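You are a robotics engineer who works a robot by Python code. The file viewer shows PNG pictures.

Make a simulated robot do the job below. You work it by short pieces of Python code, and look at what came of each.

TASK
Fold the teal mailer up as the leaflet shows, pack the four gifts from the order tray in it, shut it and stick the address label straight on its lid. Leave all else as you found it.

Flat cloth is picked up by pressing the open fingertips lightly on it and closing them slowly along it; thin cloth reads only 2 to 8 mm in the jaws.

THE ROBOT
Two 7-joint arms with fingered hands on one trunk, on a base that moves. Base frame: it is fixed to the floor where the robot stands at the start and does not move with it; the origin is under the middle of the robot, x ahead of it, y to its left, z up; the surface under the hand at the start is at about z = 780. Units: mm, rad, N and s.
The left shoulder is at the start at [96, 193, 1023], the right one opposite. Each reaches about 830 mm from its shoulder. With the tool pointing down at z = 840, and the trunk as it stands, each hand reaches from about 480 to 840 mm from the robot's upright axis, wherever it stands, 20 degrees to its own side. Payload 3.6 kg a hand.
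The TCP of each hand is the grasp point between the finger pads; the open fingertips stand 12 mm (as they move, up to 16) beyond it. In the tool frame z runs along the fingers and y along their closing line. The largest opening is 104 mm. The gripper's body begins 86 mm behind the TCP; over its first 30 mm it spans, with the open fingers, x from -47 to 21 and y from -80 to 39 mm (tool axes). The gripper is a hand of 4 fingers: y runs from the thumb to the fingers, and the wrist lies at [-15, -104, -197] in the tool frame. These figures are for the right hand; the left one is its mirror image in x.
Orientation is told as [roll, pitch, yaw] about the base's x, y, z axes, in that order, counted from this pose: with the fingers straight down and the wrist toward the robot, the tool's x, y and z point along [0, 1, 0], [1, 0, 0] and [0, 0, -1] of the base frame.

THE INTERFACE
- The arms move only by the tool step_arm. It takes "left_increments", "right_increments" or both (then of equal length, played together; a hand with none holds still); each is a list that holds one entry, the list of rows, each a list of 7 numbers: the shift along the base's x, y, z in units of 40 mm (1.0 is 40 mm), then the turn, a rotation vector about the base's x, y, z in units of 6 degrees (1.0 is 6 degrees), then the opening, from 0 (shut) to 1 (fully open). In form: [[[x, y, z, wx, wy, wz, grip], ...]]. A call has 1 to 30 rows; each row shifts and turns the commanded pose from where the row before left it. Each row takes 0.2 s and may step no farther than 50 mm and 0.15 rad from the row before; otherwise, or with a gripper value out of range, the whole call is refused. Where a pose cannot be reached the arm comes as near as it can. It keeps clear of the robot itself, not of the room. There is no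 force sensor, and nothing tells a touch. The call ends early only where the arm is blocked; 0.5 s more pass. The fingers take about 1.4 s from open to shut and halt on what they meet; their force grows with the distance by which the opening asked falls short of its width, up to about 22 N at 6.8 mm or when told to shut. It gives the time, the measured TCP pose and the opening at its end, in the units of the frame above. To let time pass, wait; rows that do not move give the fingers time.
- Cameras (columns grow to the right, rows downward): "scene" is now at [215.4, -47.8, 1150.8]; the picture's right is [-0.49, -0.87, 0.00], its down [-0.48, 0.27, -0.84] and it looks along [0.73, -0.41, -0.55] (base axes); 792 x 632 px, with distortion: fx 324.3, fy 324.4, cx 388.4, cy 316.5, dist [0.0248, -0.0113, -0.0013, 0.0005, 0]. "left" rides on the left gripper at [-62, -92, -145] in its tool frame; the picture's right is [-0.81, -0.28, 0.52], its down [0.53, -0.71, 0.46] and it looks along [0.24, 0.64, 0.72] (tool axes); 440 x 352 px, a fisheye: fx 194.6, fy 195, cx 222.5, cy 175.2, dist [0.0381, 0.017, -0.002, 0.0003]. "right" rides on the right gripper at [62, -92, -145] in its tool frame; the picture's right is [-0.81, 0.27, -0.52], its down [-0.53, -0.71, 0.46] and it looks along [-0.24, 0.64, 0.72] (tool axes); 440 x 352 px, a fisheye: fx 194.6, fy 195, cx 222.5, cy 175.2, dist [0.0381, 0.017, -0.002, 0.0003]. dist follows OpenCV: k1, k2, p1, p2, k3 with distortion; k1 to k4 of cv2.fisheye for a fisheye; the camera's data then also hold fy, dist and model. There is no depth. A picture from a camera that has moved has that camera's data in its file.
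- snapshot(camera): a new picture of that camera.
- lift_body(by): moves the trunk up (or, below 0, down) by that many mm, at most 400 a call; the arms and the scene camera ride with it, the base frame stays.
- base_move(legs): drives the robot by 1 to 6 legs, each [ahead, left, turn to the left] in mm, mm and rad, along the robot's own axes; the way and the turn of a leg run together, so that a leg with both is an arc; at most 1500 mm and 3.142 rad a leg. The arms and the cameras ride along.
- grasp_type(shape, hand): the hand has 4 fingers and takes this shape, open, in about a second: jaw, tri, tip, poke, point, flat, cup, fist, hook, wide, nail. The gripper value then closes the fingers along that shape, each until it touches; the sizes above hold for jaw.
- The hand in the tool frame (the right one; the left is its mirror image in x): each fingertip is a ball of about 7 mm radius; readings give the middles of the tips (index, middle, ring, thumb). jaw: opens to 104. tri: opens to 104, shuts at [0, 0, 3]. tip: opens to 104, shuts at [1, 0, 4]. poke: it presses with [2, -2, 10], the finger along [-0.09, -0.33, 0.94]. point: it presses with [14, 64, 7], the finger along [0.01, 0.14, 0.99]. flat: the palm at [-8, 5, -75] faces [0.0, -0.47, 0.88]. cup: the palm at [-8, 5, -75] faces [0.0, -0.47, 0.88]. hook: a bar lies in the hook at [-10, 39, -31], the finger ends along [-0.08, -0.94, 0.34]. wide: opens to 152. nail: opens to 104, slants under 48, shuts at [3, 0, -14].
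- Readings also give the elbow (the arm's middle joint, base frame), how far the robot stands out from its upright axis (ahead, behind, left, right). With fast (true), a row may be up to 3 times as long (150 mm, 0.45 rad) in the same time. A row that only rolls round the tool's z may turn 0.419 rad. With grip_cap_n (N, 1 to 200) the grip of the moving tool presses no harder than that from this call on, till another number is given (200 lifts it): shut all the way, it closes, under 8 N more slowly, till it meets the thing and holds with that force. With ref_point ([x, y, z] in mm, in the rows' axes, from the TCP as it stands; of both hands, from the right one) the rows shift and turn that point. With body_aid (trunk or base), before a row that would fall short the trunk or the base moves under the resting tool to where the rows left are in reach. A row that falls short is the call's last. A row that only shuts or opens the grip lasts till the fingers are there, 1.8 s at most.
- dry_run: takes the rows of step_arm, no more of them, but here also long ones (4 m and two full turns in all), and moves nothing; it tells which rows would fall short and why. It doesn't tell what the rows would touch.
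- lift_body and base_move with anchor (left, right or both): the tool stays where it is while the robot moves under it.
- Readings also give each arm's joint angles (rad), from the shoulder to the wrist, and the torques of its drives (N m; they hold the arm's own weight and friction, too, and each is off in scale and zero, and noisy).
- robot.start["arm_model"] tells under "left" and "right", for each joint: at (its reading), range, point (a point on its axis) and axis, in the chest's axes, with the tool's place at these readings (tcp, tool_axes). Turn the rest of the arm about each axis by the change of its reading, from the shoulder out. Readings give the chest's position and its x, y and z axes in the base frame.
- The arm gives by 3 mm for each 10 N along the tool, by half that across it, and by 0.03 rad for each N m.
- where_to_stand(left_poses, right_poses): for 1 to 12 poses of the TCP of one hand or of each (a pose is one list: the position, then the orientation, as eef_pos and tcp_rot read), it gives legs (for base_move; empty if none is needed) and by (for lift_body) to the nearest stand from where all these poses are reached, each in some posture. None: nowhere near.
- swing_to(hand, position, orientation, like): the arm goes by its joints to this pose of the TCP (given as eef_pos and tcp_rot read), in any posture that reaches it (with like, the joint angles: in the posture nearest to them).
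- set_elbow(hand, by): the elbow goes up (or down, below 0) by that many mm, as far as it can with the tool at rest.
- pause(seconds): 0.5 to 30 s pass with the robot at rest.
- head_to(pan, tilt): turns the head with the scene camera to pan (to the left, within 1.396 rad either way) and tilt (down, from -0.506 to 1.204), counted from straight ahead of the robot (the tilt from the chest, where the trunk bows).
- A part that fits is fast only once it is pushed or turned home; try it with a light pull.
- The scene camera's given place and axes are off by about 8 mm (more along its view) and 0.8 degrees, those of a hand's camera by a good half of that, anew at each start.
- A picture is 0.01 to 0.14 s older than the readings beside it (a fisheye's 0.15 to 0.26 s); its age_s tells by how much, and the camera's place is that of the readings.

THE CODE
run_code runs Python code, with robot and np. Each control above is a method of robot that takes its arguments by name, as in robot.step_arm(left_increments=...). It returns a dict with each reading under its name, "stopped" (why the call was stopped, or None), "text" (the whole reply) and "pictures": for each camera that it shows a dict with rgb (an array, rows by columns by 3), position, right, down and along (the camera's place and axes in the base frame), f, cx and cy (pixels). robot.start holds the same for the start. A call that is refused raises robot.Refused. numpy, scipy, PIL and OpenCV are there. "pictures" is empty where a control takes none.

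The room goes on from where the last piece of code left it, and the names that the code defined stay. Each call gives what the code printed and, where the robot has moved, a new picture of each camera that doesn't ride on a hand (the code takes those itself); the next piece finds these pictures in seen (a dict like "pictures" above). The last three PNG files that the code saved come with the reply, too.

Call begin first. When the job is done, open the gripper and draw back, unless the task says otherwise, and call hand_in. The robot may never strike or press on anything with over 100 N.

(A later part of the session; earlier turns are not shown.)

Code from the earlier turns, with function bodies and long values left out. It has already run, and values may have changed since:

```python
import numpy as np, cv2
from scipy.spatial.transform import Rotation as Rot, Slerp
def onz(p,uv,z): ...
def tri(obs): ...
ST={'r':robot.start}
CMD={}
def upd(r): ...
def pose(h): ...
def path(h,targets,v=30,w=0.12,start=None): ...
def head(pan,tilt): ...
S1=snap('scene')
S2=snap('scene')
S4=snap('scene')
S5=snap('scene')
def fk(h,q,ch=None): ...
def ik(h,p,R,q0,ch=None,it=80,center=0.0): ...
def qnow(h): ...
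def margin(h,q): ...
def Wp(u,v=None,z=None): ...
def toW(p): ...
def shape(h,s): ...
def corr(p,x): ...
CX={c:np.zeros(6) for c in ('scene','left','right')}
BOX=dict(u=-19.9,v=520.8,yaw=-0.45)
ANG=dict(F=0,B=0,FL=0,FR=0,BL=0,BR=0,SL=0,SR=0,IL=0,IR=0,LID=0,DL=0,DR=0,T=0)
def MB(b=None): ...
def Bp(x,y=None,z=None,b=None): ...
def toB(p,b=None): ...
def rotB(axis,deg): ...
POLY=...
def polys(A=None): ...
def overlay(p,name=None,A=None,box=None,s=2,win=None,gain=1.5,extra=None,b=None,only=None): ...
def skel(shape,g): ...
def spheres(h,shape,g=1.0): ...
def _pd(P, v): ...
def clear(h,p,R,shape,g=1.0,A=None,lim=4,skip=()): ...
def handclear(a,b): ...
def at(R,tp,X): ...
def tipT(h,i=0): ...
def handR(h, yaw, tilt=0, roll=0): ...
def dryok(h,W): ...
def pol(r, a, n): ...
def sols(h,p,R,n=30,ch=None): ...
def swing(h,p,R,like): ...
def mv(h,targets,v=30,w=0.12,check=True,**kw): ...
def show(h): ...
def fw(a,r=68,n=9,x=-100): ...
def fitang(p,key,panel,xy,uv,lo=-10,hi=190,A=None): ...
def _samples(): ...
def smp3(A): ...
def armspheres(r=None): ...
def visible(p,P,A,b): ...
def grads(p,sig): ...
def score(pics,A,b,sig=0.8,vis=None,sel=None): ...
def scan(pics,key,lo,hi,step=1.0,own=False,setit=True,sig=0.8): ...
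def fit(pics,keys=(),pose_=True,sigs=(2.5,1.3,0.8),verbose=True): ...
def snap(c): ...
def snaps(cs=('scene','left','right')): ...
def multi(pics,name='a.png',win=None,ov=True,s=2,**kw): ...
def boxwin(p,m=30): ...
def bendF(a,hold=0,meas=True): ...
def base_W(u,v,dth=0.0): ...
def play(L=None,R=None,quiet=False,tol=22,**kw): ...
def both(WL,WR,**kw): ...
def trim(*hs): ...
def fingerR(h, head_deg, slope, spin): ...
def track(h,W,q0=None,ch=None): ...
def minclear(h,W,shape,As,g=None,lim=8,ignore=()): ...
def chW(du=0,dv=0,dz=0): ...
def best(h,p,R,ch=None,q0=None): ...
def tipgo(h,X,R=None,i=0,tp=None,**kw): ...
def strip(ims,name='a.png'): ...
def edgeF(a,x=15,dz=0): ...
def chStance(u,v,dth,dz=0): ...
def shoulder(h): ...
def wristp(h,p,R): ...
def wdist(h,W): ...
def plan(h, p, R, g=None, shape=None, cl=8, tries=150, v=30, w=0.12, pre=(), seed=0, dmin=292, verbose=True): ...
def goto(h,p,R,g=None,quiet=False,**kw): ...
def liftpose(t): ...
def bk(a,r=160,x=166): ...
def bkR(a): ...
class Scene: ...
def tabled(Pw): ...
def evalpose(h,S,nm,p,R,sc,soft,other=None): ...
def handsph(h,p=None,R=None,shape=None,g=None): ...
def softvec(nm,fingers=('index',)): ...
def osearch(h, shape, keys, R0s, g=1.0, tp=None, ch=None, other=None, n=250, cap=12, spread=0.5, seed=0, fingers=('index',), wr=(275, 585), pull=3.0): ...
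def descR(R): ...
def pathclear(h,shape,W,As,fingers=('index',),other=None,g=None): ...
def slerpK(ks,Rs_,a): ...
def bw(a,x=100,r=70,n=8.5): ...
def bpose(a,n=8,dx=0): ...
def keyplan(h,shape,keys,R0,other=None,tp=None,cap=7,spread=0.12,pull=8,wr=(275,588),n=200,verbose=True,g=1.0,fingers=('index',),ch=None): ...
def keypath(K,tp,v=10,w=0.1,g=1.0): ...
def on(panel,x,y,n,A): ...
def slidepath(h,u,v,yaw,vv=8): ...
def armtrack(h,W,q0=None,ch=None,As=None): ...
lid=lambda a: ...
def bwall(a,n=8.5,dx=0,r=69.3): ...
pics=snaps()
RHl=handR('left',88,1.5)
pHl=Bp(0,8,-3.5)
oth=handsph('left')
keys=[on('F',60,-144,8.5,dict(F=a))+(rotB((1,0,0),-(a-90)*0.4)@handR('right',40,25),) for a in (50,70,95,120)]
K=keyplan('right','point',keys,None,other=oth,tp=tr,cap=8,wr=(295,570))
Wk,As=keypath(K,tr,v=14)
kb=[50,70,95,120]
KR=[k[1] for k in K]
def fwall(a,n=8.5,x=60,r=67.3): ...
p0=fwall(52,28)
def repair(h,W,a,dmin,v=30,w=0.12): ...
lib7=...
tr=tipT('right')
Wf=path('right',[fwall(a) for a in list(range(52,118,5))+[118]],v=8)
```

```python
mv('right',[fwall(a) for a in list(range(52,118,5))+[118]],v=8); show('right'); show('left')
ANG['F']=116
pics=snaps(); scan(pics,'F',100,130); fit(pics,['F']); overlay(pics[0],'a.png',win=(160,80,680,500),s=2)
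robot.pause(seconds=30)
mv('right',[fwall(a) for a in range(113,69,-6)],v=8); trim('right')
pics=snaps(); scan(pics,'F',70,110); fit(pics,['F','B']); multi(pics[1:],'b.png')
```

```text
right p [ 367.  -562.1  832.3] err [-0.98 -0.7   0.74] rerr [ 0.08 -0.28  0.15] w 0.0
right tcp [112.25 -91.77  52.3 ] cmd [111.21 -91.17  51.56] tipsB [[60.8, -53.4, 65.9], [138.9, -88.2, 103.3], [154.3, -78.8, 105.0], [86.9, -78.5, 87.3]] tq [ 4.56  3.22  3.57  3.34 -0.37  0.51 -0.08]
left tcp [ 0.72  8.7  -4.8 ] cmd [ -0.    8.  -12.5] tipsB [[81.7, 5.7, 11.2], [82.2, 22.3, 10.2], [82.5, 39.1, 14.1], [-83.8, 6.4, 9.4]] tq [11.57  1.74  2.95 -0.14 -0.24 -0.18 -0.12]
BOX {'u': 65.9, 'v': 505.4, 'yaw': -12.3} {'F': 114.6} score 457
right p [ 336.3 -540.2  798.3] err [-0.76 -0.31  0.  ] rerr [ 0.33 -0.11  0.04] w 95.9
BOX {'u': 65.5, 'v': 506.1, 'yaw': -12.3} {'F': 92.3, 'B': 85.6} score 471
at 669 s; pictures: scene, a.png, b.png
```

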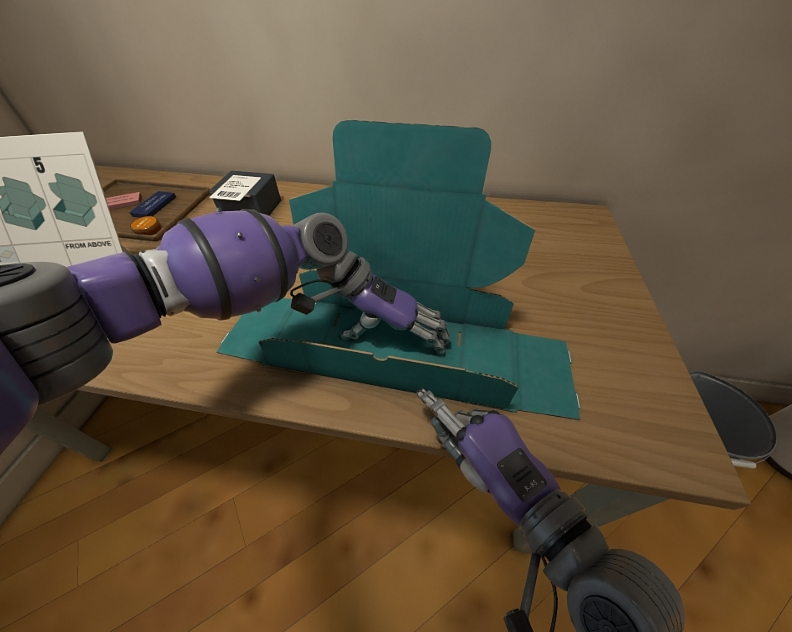

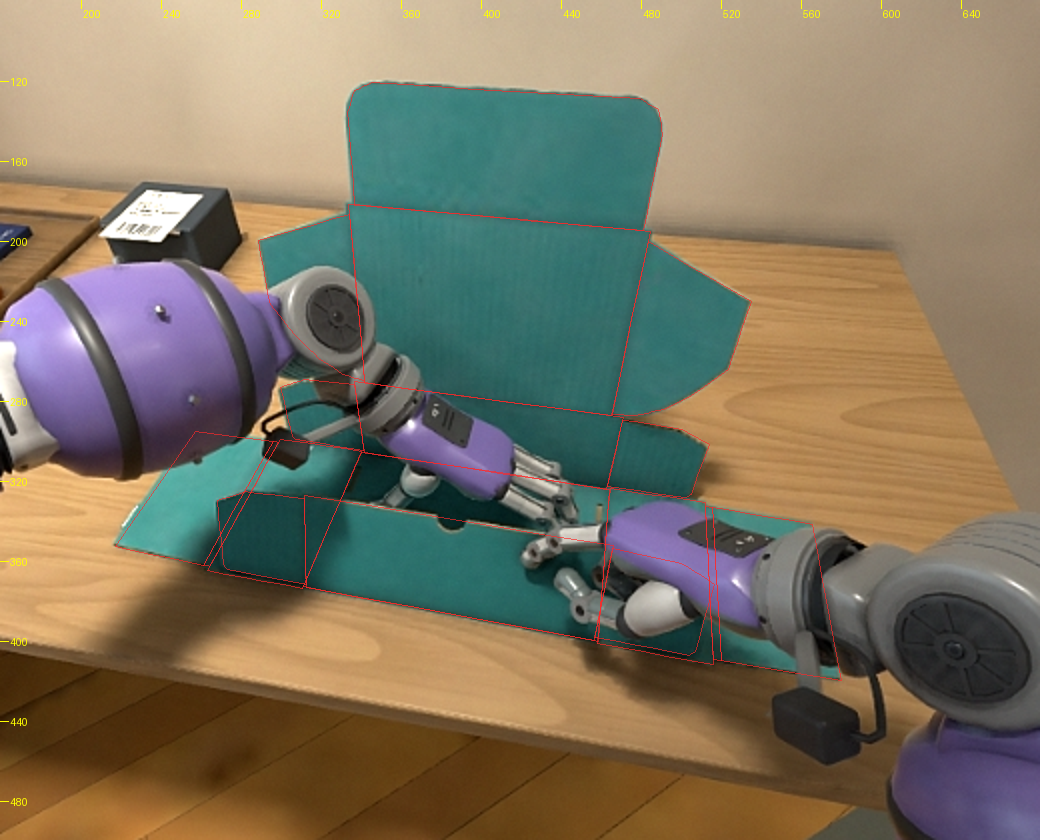

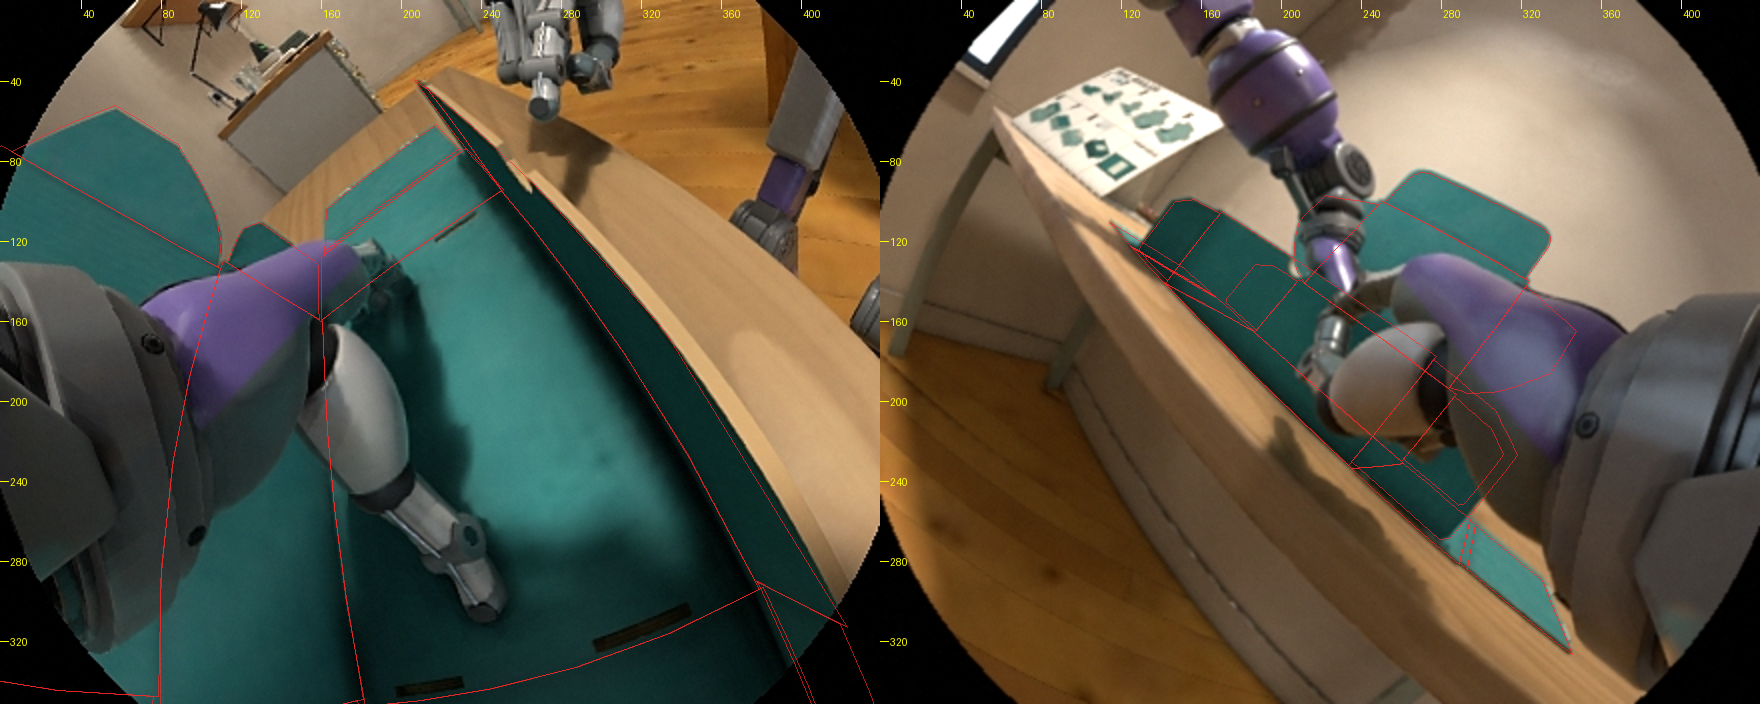

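```python
ANG['F']=91
mv('left',[(CMD['left'][0]+[0,0,20],None)],v=8,quiet=True); trim('left')
pHl=Bp(-22,-5,-3.5)
mv('left',[(pHl+[0,0,14],RHl),(pHl+[0,0,6],RHl)],v=12,quiet=True); mv('left',[(pHl-[0,0,9],RHl)],v=3,quiet=True); show('left')
oth=handsph('left'); tr=tipT('right')
def earplan(h,e,heads,tilt=20,amax=124,hz=32,r=58):
    s=1 if h=='right' else -1; sy=-1 if e[0]=='F' else 1; ks=[0,30,60,90,amax]
    keys=[on(e,s*(115.4+r),sy*(76.7+hz),9,{e:a})+(handR(h,hd,tilt),) for a,hd in zip(ks,heads)]
    K=keyplan(h,'point',keys,None,other=handsph('left' if h=='right' else 'right'),tp=tipT(h),cap=8,wr=(295,575))
    def f(a,n=9,A={}):
        R=slerpK(ks,[k[1] for k in K],a); return (at(R,tipT0[h],on(e,s*(115.4+r),sy*(76.7+hz),n,{**A,e:a})[0]),R,1.0)
    Aa=list(range(0,amax+1,8)); W=[f(a) for a in Aa]; As=[{e:a} for a in Aa]
    print(e,pathclear(h,'point',W,As,other=handsph('left' if h=='right' else 'right')),armtrack(h,W,As=As)); return f
tipT0={'right':tr}
fFR=earplan('right','FR',[40,50,65,80,95]); fBR=earplan('right','BR',[100,100,95,85,75])
```

```text
left tcp [-23.19  -3.64  -6.7 ] cmd [-22.   -5.  -12.5] tipsB [[57.8, -6.1, 9.6], [59.1, 9.9, 8.9], [58.4, 27.3, 12.3], [-107.3, -6.4, 7.3]] tq [11.66  1.78  3.62  0.07 -0.14  0.48 -0.09]
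[173. -85.  33.] z[-0.36  0.24 -0.9 ] y[-0.62  0.66  0.43] (13.5, 'index2', 'FR') [295]
[170. -55.  33.] z[-0.26  0.22 -0.94] y[-0.72  0.6   0.34] (14.3, 'index2', 'FR') [306]
[152. -30.  32.] z[-0.31  0.14 -0.94] y[-0.85  0.4   0.34] (14.3, 'index2', 'FR') [368]
[124. -18.  32.] z[-0.34  0.06 -0.94] y[-0.93  0.16  0.34] (14.0, 'index2', 'FR') [424]
[ 90. -23.  32.] z[-0.34 -0.03 -0.94] y[-0.94 -0.08  0.34] (13.1, 'index2', 'FR') [468]
FR [(13.2, 15, 'index2', 'FR'), (13.5, 0, 'index2', 'FR'), (13.5, 14, 'index2', 'FR')] {'err': np.float64(0.0), 'margin': 0.2, 'q6': np.float64(1.24), 'forearm': (84, 13, 'table'), 'q': array([ 0.94,  0.71, -0.43,  1.58,  1.69, -1.24, -1.18])}
[173.  88.  32.] z[-0.15 -0.2  -0.97] y[-0.99  0.06  0.14] (8.1, 'index1', 'BR') [574]
[170.  58.  35.] z[-0.34 -0.06 -0.94] y[-0.93 -0.16  0.34] (10.9, 'index2', 'BR') [567]
[152.  34.  36.] z[-0.34 -0.03 -0.94] y[-0.94 -0.08  0.34] (12.8, 'index2', 'BR') [525]
[124.  21.  37.] z[-0.34  0.03 -0.94] y[-0.94  0.08  0.34] (14.1, 'index2', 'BR') [474]
[90. 26. 37.] z[-0.33  0.09 -0.94] y[-0.91  0.24  0.34] (14.8, 'index2', 'BR') [440]
BR [(8.1, 0, 'index1', 'BR'), (8.5, 1, 'index1', 'BR'), (9.4, 2, 'index1', 'BR')] {'err': np.float64(0.0), 'margin': 0.46, 'q6': np.float64(1.55), 'forearm': (90, 15, 'table'), 'q': array([ 0.89,  0.77, -0.44,  1.69,  1.57, -0.97, -0.91])}
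at 673 s; pictures: scene
```

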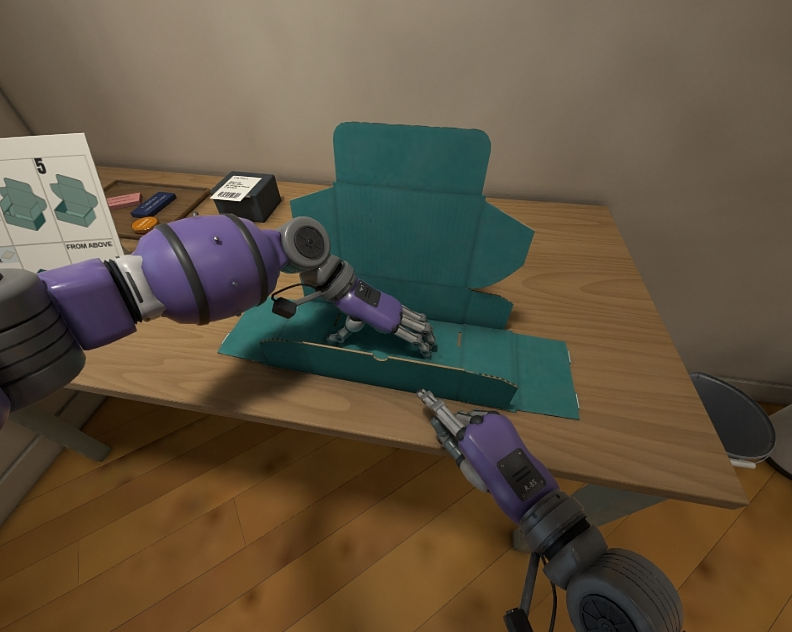

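```python
p0=fFR(0,26); goto('right',p0[0],p0[1]); tipT0['right']=tipT('right')
mv('right',[fFR(a) for a in range(0,61,6)],v=8); show('right')
ANG['FR']=55; pics=snaps(); scan(pics,'FR',30,80); fit(pics,['F','FR'],pose_=False); overlay(pics[0],'a.png',win=(260,220,660,480),s=3)
mv('right',[fFR(a) for a in range(64,123,6)],v=8); show('right')
ANG['FR']=115; pics=snaps(); scan(pics,'FR',100,130); fit(pics,['F','FR'],pose_=False)
robot.pause(seconds=4)
mv('right',[fFR(a) for a in range(115,64,-8)],v=10); trim('right')
pics=snaps(); scan(pics,'FR',70,115); fit(pics,['F','FR']); multi(pics[1:],'b.png')
```

```text
right p [ 284.8 -646.   786.5] err [-0.62 -0.82  0.31] rerr [-0.01 -0.03 -0.43] w 95.9
right p [ 372.7 -672.8  791.3] err [ 0.73  0.33 -0.2 ] rerr [0.   0.08 0.55] w 0.0
right tcp [209.72 -42.54  11.3 ] cmd [210.32 -43.07  11.5 ] tipsB [[148.6, -30.2, 33.9], [236.9, -45.7, 62.0], [248.3, -32.5, 67.3], [183.7, -50.2, 47.6]] tq [ 5.22 10.07  7.3   3.67  0.54  0.41 -0.05]
BOX {'u': 65.5, 'v': 506.1, 'yaw': -12.3} {'F': 91.0, 'FR': 60.2} score 509
right p [ 430.  -636.9  792.4] err [0.09 0.25 1.02] rerr [-0.44  0.    0.27] w 96.0
right tcp [153.29  -5.29  12.4 ] cmd [153.55  -5.27  11.38] tipsB [[95.2, -21.2, 34.1], [178.6, 4.0, 63.3], [182.7, 20.9, 68.7], [133.4, -24.1, 48.5]] tq [ 8.89  8.03  7.14  3.95  0.76  0.2  -0.02]
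BOX {'u': 65.5, 'v': 506.1, 'yaw': -12.3} {'F': 89.5, 'FR': 122.2} score 436
right p [ 380.3 -671.1  793.6] err [-0.06  0.15  0.82] rerr [-0.36  0.14  0.52] w 95.9
BOX {'u': 66.1, 'v': 506.2, 'yaw': -12.5} {'F': 87.5, 'FR': 91.3} score 477
at 687 s; pictures: scene, a.png, b.png
```

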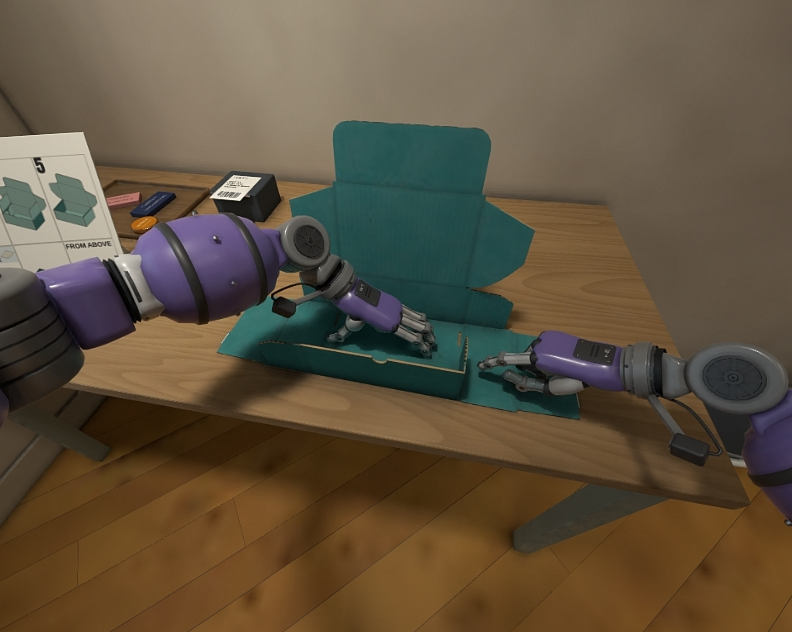

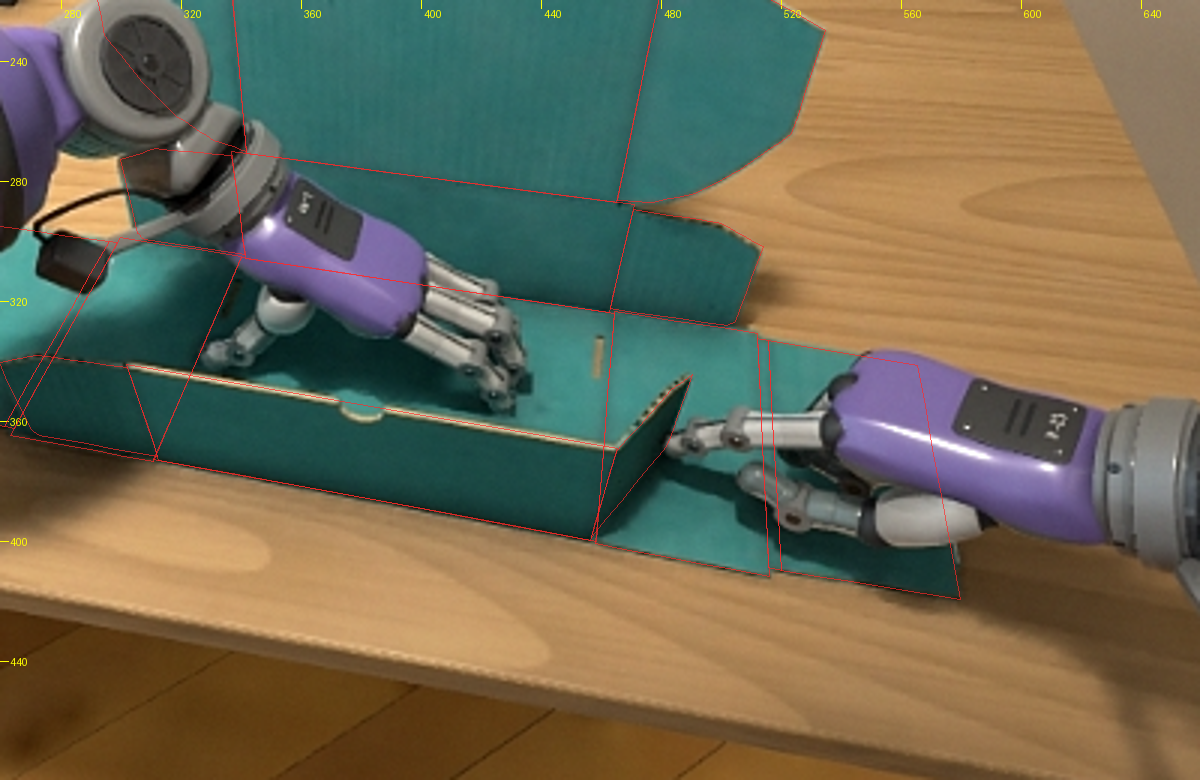

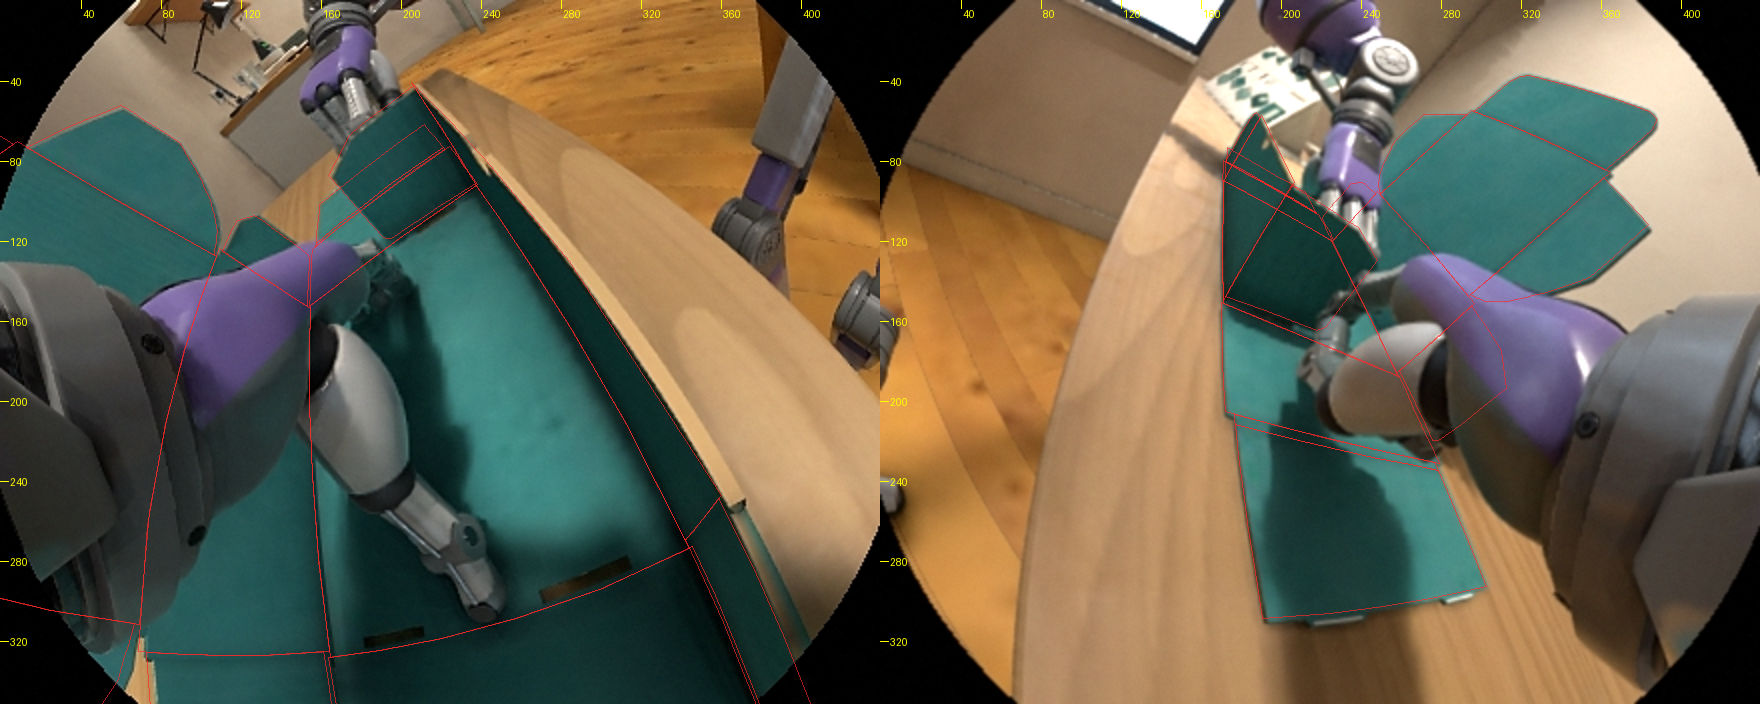

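```python
p0=fBR(0,18); d=MB()@np.array([45,0,0.])
goto('right',p0[0]+d,p0[1]); tipT0['right']=tipT('right'); p0=fBR(0,18)
mv('right',[p0],v=10,quiet=True)
mv('right',[fBR(a) for a in range(0,61,6)],v=8); show('right')
ANG['BR']=55; pics=snaps(); scan(pics,'BR',30,80); fit(pics,['B','BR'],pose_=False); overlay(pics[0],'a.png',win=(260,160,660,440),s=3)
mv('right',[fBR(a) for a in range(64,125,6)],v=8); show('right')
ANG['BR']=115; pics=snaps(); scan(pics,'BR',100,130); fit(pics,['B','BR'],pose_=False)
robot.pause(seconds=4)
mv('right',[fBR(a) for a in range(115,64,-8)],v=10); trim('right')
pics=snaps(); scan(pics,'BR',70,115); fit(pics,['F','FR','B','BR','LID']); multi(pics[1:],'b.png')
```

```text
right p [ 477.4 -799.3  801. ] err [-0.93 -0.44  0.5 ] rerr [ 0.34 -0.03 -0.41] w 95.9
right p [ 458.1 -713.6  792.2] err [-0.11 -0.73 -2.72] rerr [-0.13  0.16  0.07] w 0.2
right tcp [210.66  52.66  12.2 ] cmd [209.95  52.46  14.92] tipsB [[152.9, 33.7, 33.5], [235.7, 63.4, 63.0], [239.1, 80.5, 68.2], [191.8, 33.1, 48.4]] tq [11.15  7.59  7.    3.61  1.13 -0.04 -0.04]
BOX {'u': 66.1, 'v': 506.2, 'yaw': -12.5} {'B': 86.6, 'BR': 59.6} score 455
right p [ 456.8 -648.2  793.5] err [ 0.24 -0.8  -1.1 ] rerr [-0.32 -0.02  0.36] w 96.1
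right tcp [151.8   24.13  13.5 ] cmd [151.17  23.58  14.6 ] tipsB [[91.1, 24.5, 34.7], [178.9, 25.5, 64.4], [187.8, 40.5, 69.7], [127.4, 11.9, 49.6]] tq [ 8.91  7.73  7.74  3.57  0.69  0.44 -0.09]
BOX {'u': 66.1, 'v': 506.2, 'yaw': -12.5} {'B': 83.5, 'BR': 125.3} score 428
right p [ 455.3 -706.1  796.6] err [-0.37 -0.04 -0.35] rerr [-0.26 -0.01  0.21] w 95.9
BOX {'u': 68.0, 'v': 506.0, 'yaw': -11.8} {'F': 89.6, 'FR': 95.1, 'B': 82.3, 'BR': 92.0, 'LID': -4.2} score 448
at 702 s; pictures: scene, a.png, b.png
```

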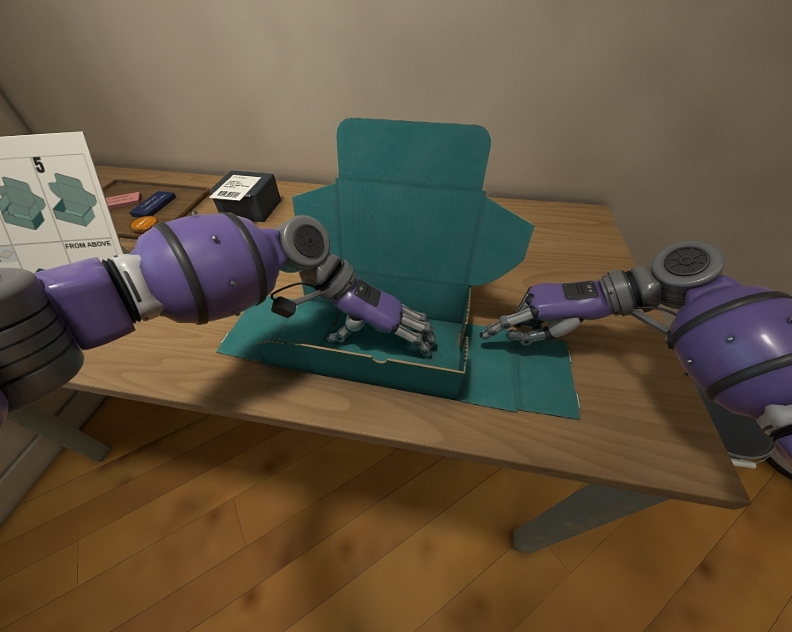

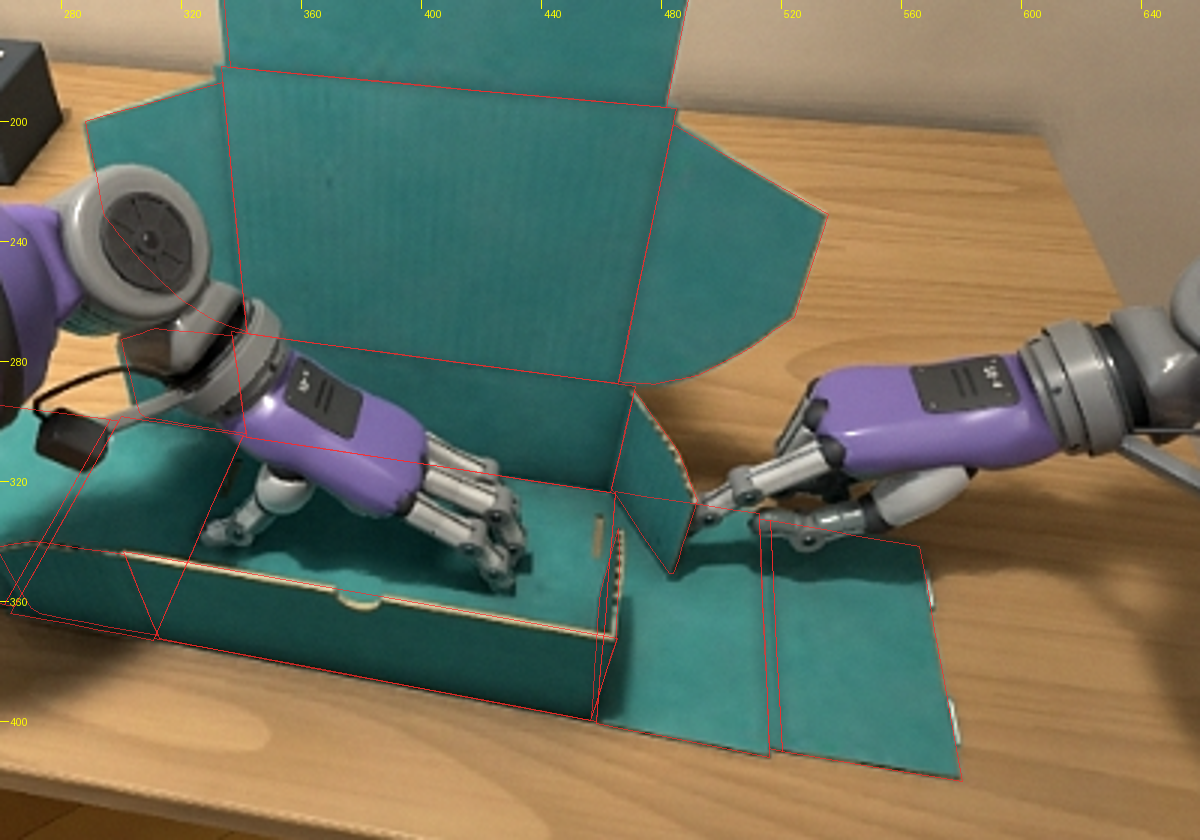

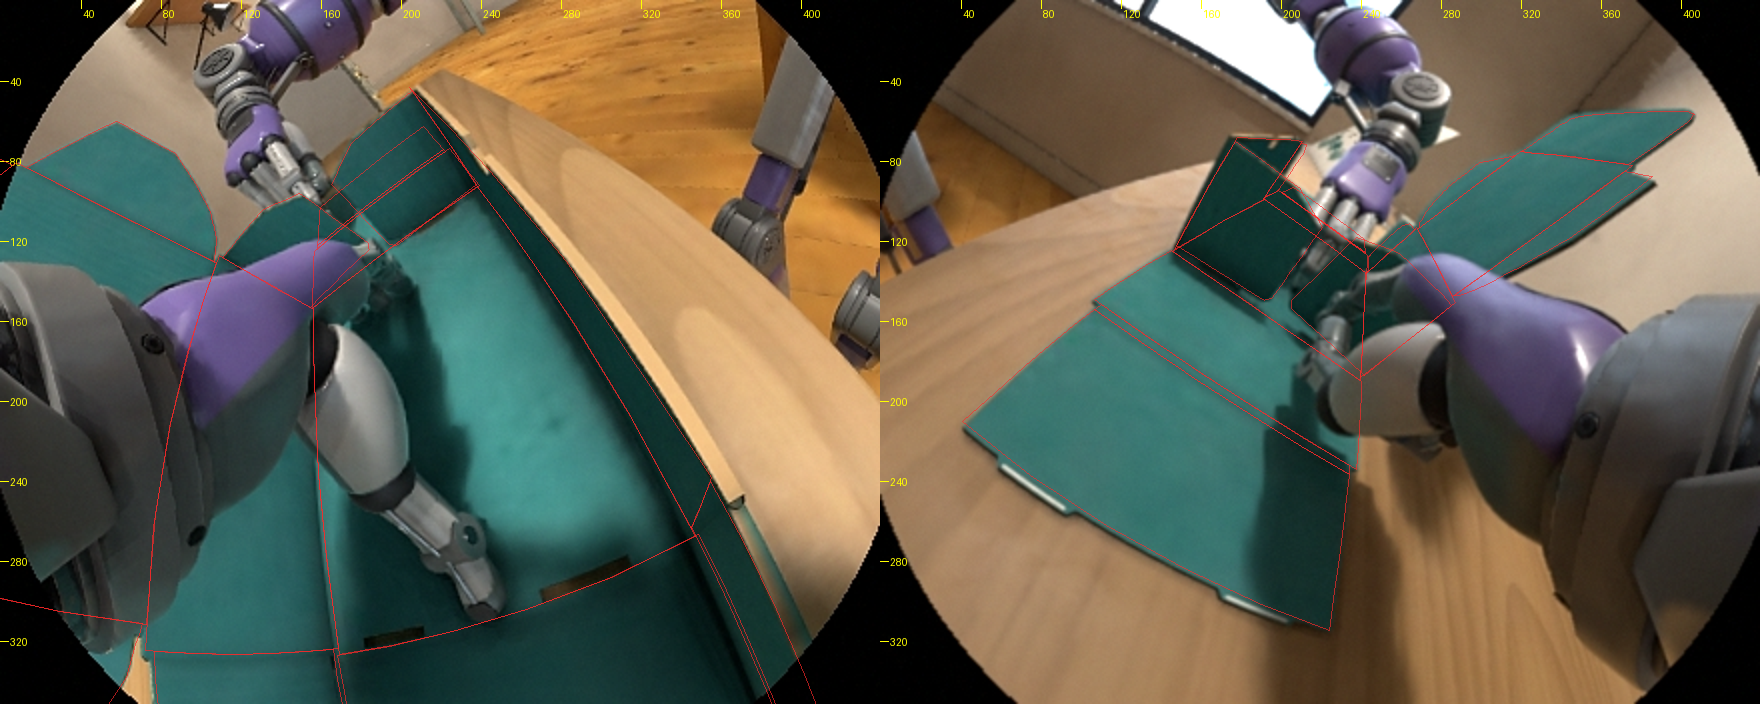

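```python
S5c=corr(S5,CX['scene']); S2c=corr(S2,CX['scene']); S1c=corr(S1,CX['scene']); S4c=corr(S4,CX['scene'])
LF=np.array([onz(S4c,[266,409],781)[0],onz(S4c,[566,533],781)[0],tri([(S4c,[629,252]),(S2c,[390,284]),(S5c,[130,160])])[0],tri([(S4c,[303,220]),(S2c,[220,285])])[0]])
LFB=onz(S5c,[206,275],781)[0]; print(toW(LF).round(),toW(LFB).round())
LFP=[LF,np.array([LF[1],LF[2],LFB])]
PRN=onz(S5c,[272,232],800)[0]; print(toW(PRN))
def obstd(P,r):
    d=np.minimum(_pd(P,LFP[0]),_pd(P,LFP[1]))-r
    d2=np.linalg.norm(P-(PRN+[0,0,15]),axis=1)-95-r
    return float(min(d.min(),d2.min() if OB['printer'] else 1e9))
OB={'printer':True}
def OBST(h,p,R,shape,g):
    S=handsph(h,p,R,shape,g); return obstd(S[:,:3],S[:,3])
def armtrack(h,W,q0=None,ch=None,As=None):
    q=qnow(h) if q0 is None else np.array(q0); worst=0; mm=9; fz=(1e9,); q6=0; ob=1e9
    for i,(p,R,*_) in enumerate(W):
        q,e,er,P=ik(h,p,R,q,ch=ch,center=0.05,it=40); worst=max(worst,e+er*3); mm=min(mm,margin(h,q)); q6=max(q6,abs(q[5]))
        S=np.array([[*(P[5]+(P[3]-P[5])*t),rr] for t,rr in [(0,55),(0.25,55),(0.4,70),(0.55,66),(0.75,48),(1,58)]])
        d=np.c_[Scene(ANG if As is None else As[i]).dist(toB(S[:,:3])),tabled(S[:,:3])]-S[:,3:]
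        j=np.unravel_index(np.argmin(d),d.shape); fz=min(fz,(round(float(d[j])),i,(list(POLY)+['table'])[j[1]])); ob=min(ob,obstd(S[:,:3],S[:,3]))
    return dict(err=round(float(worst),1),margin=round(mm,2),q6=round(float(q6),2),forearm=fz,leaflet=round(ob),q=q)
BOX.update(u=66.3,v=506.2,yaw=-12.4); ANG.update(F=88.5,FR=92,B=82.5)
mv('right',[(CMD['right'][0]+MB()@np.array([50,-40,30]),None),(CMD['right'][0]+MB()@np.array([70,-90,130]),None)],quiet=True)
mv('left',[(CMD['left'][0]+[0,0,25],None)],v=8,quiet=True); trim()
mv('left',[(CMD['left'][0]+MB()@np.array([0,-10,100]),None)],quiet=True)
goto('left',Bp(-260,-80,160),handR('left',70,10),quiet=True)
goto('right',Bp(200,-80,190),handR('right',60,5),quiet=True)
shape('left','point'); shape('right','wide')
base_W(-30,40,0.0); base_W(-30,40,-0.5); head(0.25,0.85)
print(toB(pose('left')[0]),toB(pose('right')[0]),qnow('left'),qnow('right'))
pics=snaps(); fit(pics,['F','FR','B','BR','LID','DL','DR']); overlay(pics[0],'a.png',win=(160,80,680,500),s=2)
```

```text
[[-821.  543.    1.]
 [-399.  591.    1.]
 [-416.  737.  264.]
 [-837.  691.  265.]] [-424.  780.    1.]
[-306.15  928.66   20.  ]
base None [66.5, -308.4, -0.22]
base None [61.5, -310.4, -0.712]
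[-113.74   80.95  159.1 ] [ 290.08 -136.79  187.4 ] [ 1.86  1.19 -1.32  1.52  2.24 -1.26 -1.23] [ 1.03  1.19 -0.29  2.4   1.42 -1.25  0.13]
BOX {'u': 64.2, 'v': 505.8, 'yaw': -12.4} {'F': 88.0, 'FR': 89.9, 'B': 82.5, 'BR': 91.9, 'LID': -6.7, 'DL': -2.3, 'DR': 14.2} score 730
at 722 s; pictures: scene, a.png
```

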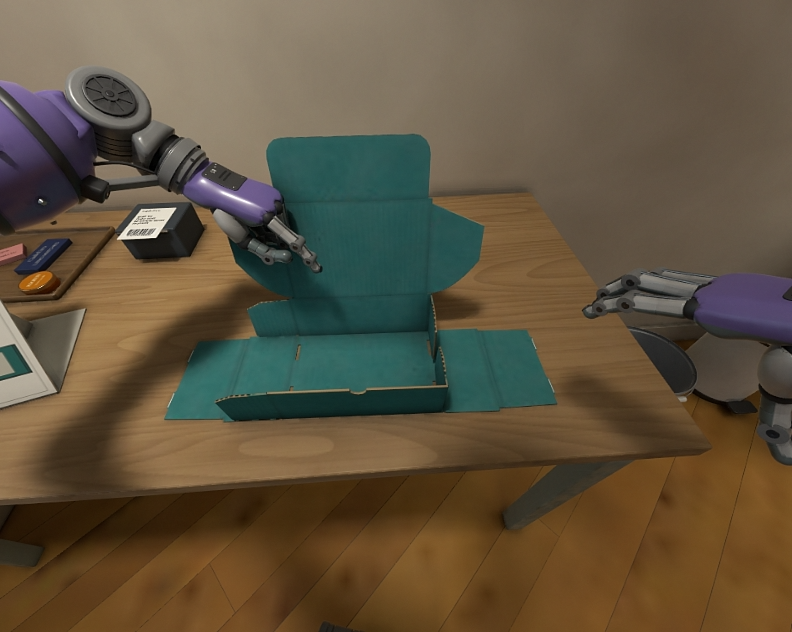

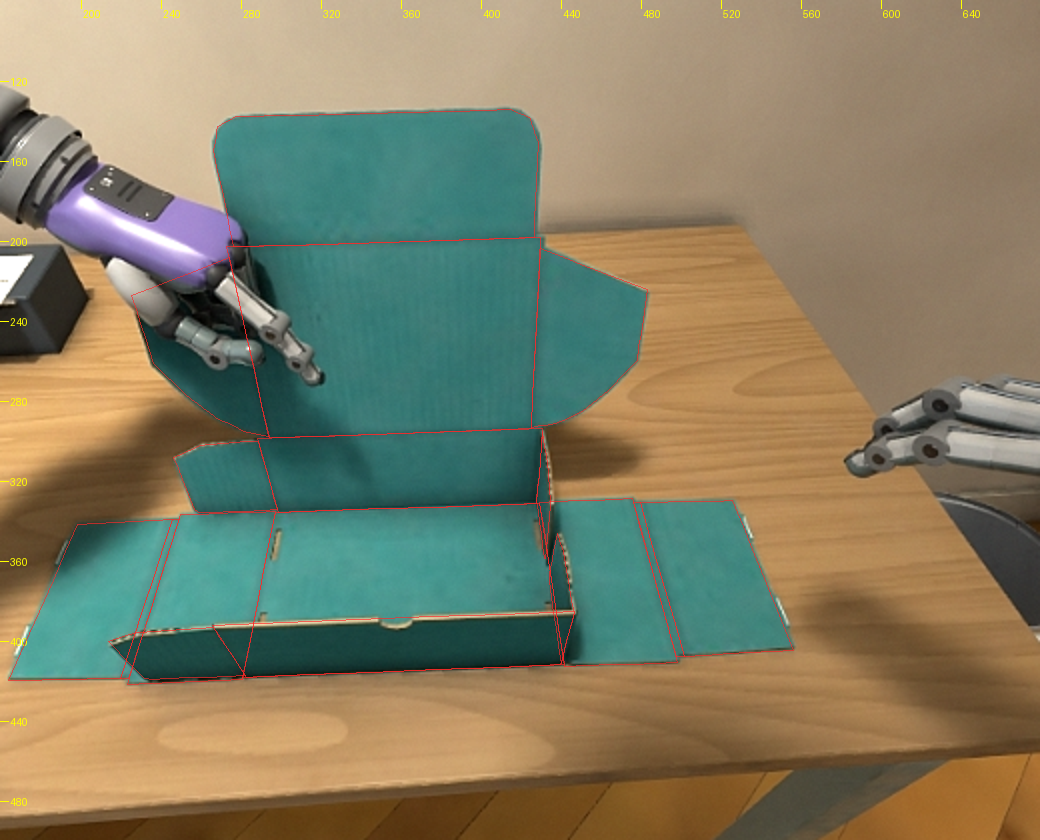

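```python
mv('left',[(CMD['left'][0]+MB()@np.array([-20,-70,0]),None),(Bp(-260,-70,140),handR('left',70,15))],v=15,quiet=True); trim()
pics=snaps(); fit(pics,['F','FR','B','BR','LID','DL','DR'])
def sweep(u,v,dth):
    bx,by,bt=ST['r']['robot x, y, heading']; X=Wp(u,v,0)[:2]; th=-0.213+dth; out={}
    st=[(np.array([bx,by])+(X-[bx,by])*t,bt) for t in np.linspace(0,1,10)]+[(X,bt+(th-bt)*t) for t in np.linspace(0,1,10)]
    sc=Scene(ANG)
    for h in ('left','right'):
        S=handsph(h); P=fk(h,qnow(h))[2]; S=np.r_[S,[[*(P[5]+(P[3]-P[5])*t),rr] for t,rr in [(0.25,55),(0.4,70),(0.55,66),(0.75,48),(1,60)]]]; m=1e9; o=1e9
        for xy,t in st:
            Q=(S[:,:3]-[bx,by,0])@Rot.from_euler('z',t-bt).as_matrix().T+[*xy,0]
            m=min(m,(np.c_[sc.dist(toB(Q)),tabled(Q)]-S[:,3:]).min()); o=min(o,obstd(Q,S[:,3]))
        out[h]=(round(m),round(o))
    return out
def safe_base(u,v,dth):
    s=sweep(u,v,dth); print('sweep',s)
    if min(min(x) for x in s.values())<15: raise RuntimeError('sweep too tight')
    return base_W(u,v,dth)
RHr=handR('right',88,1.5); pHr=Bp(18,-5,-3.5)
print(clear('right',pHr,RHr,'wide',A={'FL':124,'BL':124},lim=10))
def hold(h,X,yaw=88,press=9):
    R=handR(h,yaw,1.5); p=Bp(X[0],X[1],-3.5)
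    goto(h,p+[0,0,115],R,quiet=True); mv(h,[(p+[0,0,20],R)],v=20,quiet=True); trim(h)
    mv(h,[(p+[0,0,5],R)],v=8,quiet=True); mv(h,[(p-[0,0,press],R)],v=3,quiet=True); show(h)
hold('right',(16,-5))
tipT0['left']=tipT('left')
fFL=earplan('left','FL',[40,50,65,80,95]); fBL=earplan('left','BL',[100,100,95,85,75],tilt=12)
```

```text
BOX {'u': 64.2, 'v': 505.8, 'yaw': -12.4} {'F': 86.2, 'FR': 89.9, 'B': 82.5, 'BR': 92.1, 'LID': -6.7, 'DL': -0.2, 'DR': 12.9} score 754
{'base': ('middle_tip', -1.5), 'FR': ('thumb_tip', 6.3), 'FL': ('index_tip', 7.4), 'table': ('middle_tip', 0.5)}
right tcp [14.54 -4.78 -6.5 ] cmd [ 16.   -5.  -12.5] tipsB [[-68.5, -8.0, 9.3], [-69.2, 7.5, 9.2], [-68.7, 25.0, 12.9], [99.4, -7.7, 7.0]] tq [ 7.73 -0.88  2.59  0.95 -0.41  0.08 -0.18]
[-173.  -88.   32.] z[ 0.22  0.26 -0.94] y[0.61 0.71 0.34] (13.0, 'index2', 'FL') [295]
[-170.  -58.   34.] z[ 0.26  0.22 -0.94] y[0.72 0.6  0.34] (14.4, 'index2', 'FL') [333]
[-152.  -33.   36.] z[ 0.31  0.14 -0.94] y[0.85 0.4  0.34] (15.2, 'index2', 'FL') [382]
[-124.  -21.   37.] z[ 0.34  0.06 -0.94] y[0.93 0.16 0.34] (15.8, 'index2', 'FL') [423]
[-90. -26.  36.] z[ 0.34 -0.03 -0.94] y[ 0.94 -0.08  0.34] (15.8, 'index2', 'FL') [450]
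FL [(13.0, 0, 'index2', 'FL'), (13.4, 1, 'index2', 'FL'), (13.8, 2, 'index2', 'FL')] {'err': 0.0, 'margin': 0.03, 'q6': 0.9, 'forearm': (107, 15, 'DL'), 'leaflet': 112, 'q': array([ 1.27,  1.4 , -1.27,  1.66,  2.58, -0.9 , -1.78])}
[-173.   90.   32.] z[ 0.02 -0.21 -0.98] y[ 1.   -0.07  0.04] (8.1, 'index1', 'BL') [574]
[-170.   60.   35.] z[ 0.2  -0.04 -0.98] y[ 0.96 -0.17  0.21] (9.4, 'index1', 'BL') [546]
[-152.   36.   39.] z[ 0.21 -0.02 -0.98] y[ 0.97 -0.09  0.21] (12.2, 'index2', 'BL') [504]
[-124.   23.   40.] z[ 0.21  0.02 -0.98] y[0.97 0.09 0.21] (13.5, 'index2', 'BL') [453]
[-90.  28.  40.] z[ 0.2   0.05 -0.98] y[0.94 0.25 0.21] (14.4, 'index2', 'BL') [414]
BL [(7.6, 1, 'index1', 'BL'), (7.8, 2, 'index1', 'BL'), (8.1, 0, 'index1', 'BL')] {'err': 0.0, 'margin': 0.48, 'q6': 1.53, 'forearm': (105, 0, 'DL'), 'leaflet': 82, 'q': array([ 0.44,  1.17, -0.11,  1.81,  1.86, -0.95, -1.06])}
at 733 s; pictures: scene
```

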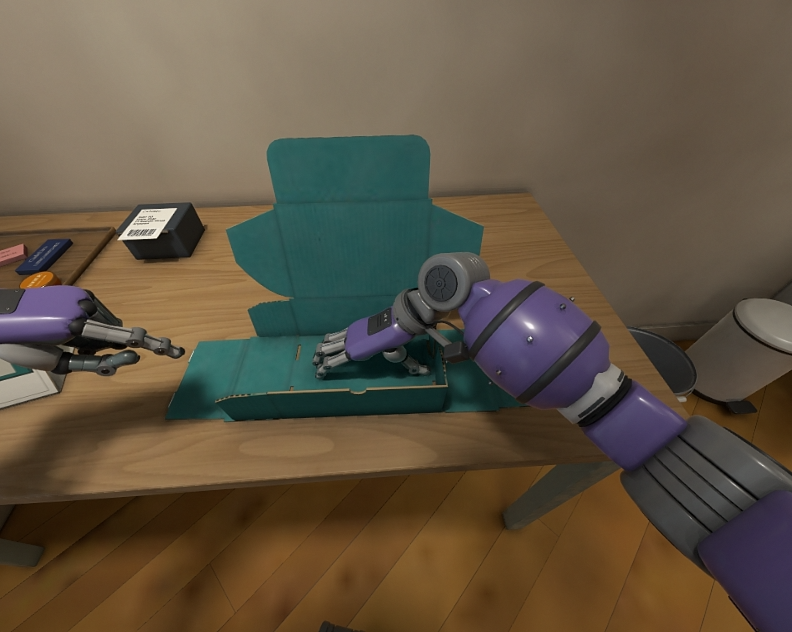

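```python
p0=fFL(0,26); goto('left',p0[0],p0[1]); tipT0['left']=tipT('left')
mv('left',[fFL(a) for a in range(0,123,6)]+[fFL(122)],v=8); robot.pause(seconds=4)
mv('left',[fFL(a) for a in range(115,64,-8)],v=10); trim('left')
pics=snaps(); scan(pics,'FL',70,115); fit(pics,['F','FL'])
p0=fBL(0,18); d=MB()@np.array([-45,0,0.])
mv('left',[(CMD['left'][0]+MB()@np.array([-50,0,5]),None)],quiet=True)
goto('left',p0[0]+d,p0[1]); tipT0['left']=tipT('left'); p0=fBL(0,18)
mv('left',[p0],v=10,quiet=True)
mv('left',[fBL(a) for a in range(0,125,6)]+[fBL(123)],v=8); robot.pause(seconds=4)
mv('left',[fBL(a) for a in range(115,64,-8)],v=10); trim('left')
pics=snaps(); scan(pics,'BL',70,115); fit(pics,['F','FL','B','BL','LID']); multi(pics[1:],'b.png'); overlay(pics[0],'a.png',win=(160,100,560,460),s=3)
```

```text
left p [ 464.8 -237.5  791.3] err [ 1.63 -0.66  1.28] rerr [ 0.16 -0.11 -0.28] w 0.3
left p [ 555.7 -359.2  794.5] err [ 0.62 -0.89 -0.7 ] rerr [ 0.15 -0.08 -0.05] w 0.3
left p [ 550.6 -294.4  793.1] err [ 0.48 -0.15 -1.83] rerr [ 0.17 -0.06 -0.1 ] w 95.9
BOX {'u': 66.1, 'v': 506.0, 'yaw': -12.1} {'F': 88.7, 'FL': 92.2} score 466
left p [ 719.7 -292.8  807.3] err [-0.53 -0.18  1.89] rerr [-0.15  0.3   0.15] w 95.9
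left p [ 584.5 -369.1  804.6] err [-0.59  1.9  -1.93] rerr [ 0.18 -0.09 -0.07] w 0.1
left p [ 625.8 -331.3  803.4] err [-1.23  0.85 -2.65] rerr [-0.21 -0.33  0.13] w 96.0
BOX {'u': 66.1, 'v': 507.2, 'yaw': -12.3} {'F': 88.1, 'FL': 91.6, 'B': 82.5, 'BL': 93.7, 'LID': -4.4} score 482
at 764 s; pictures: scene, b.png, a.png
```

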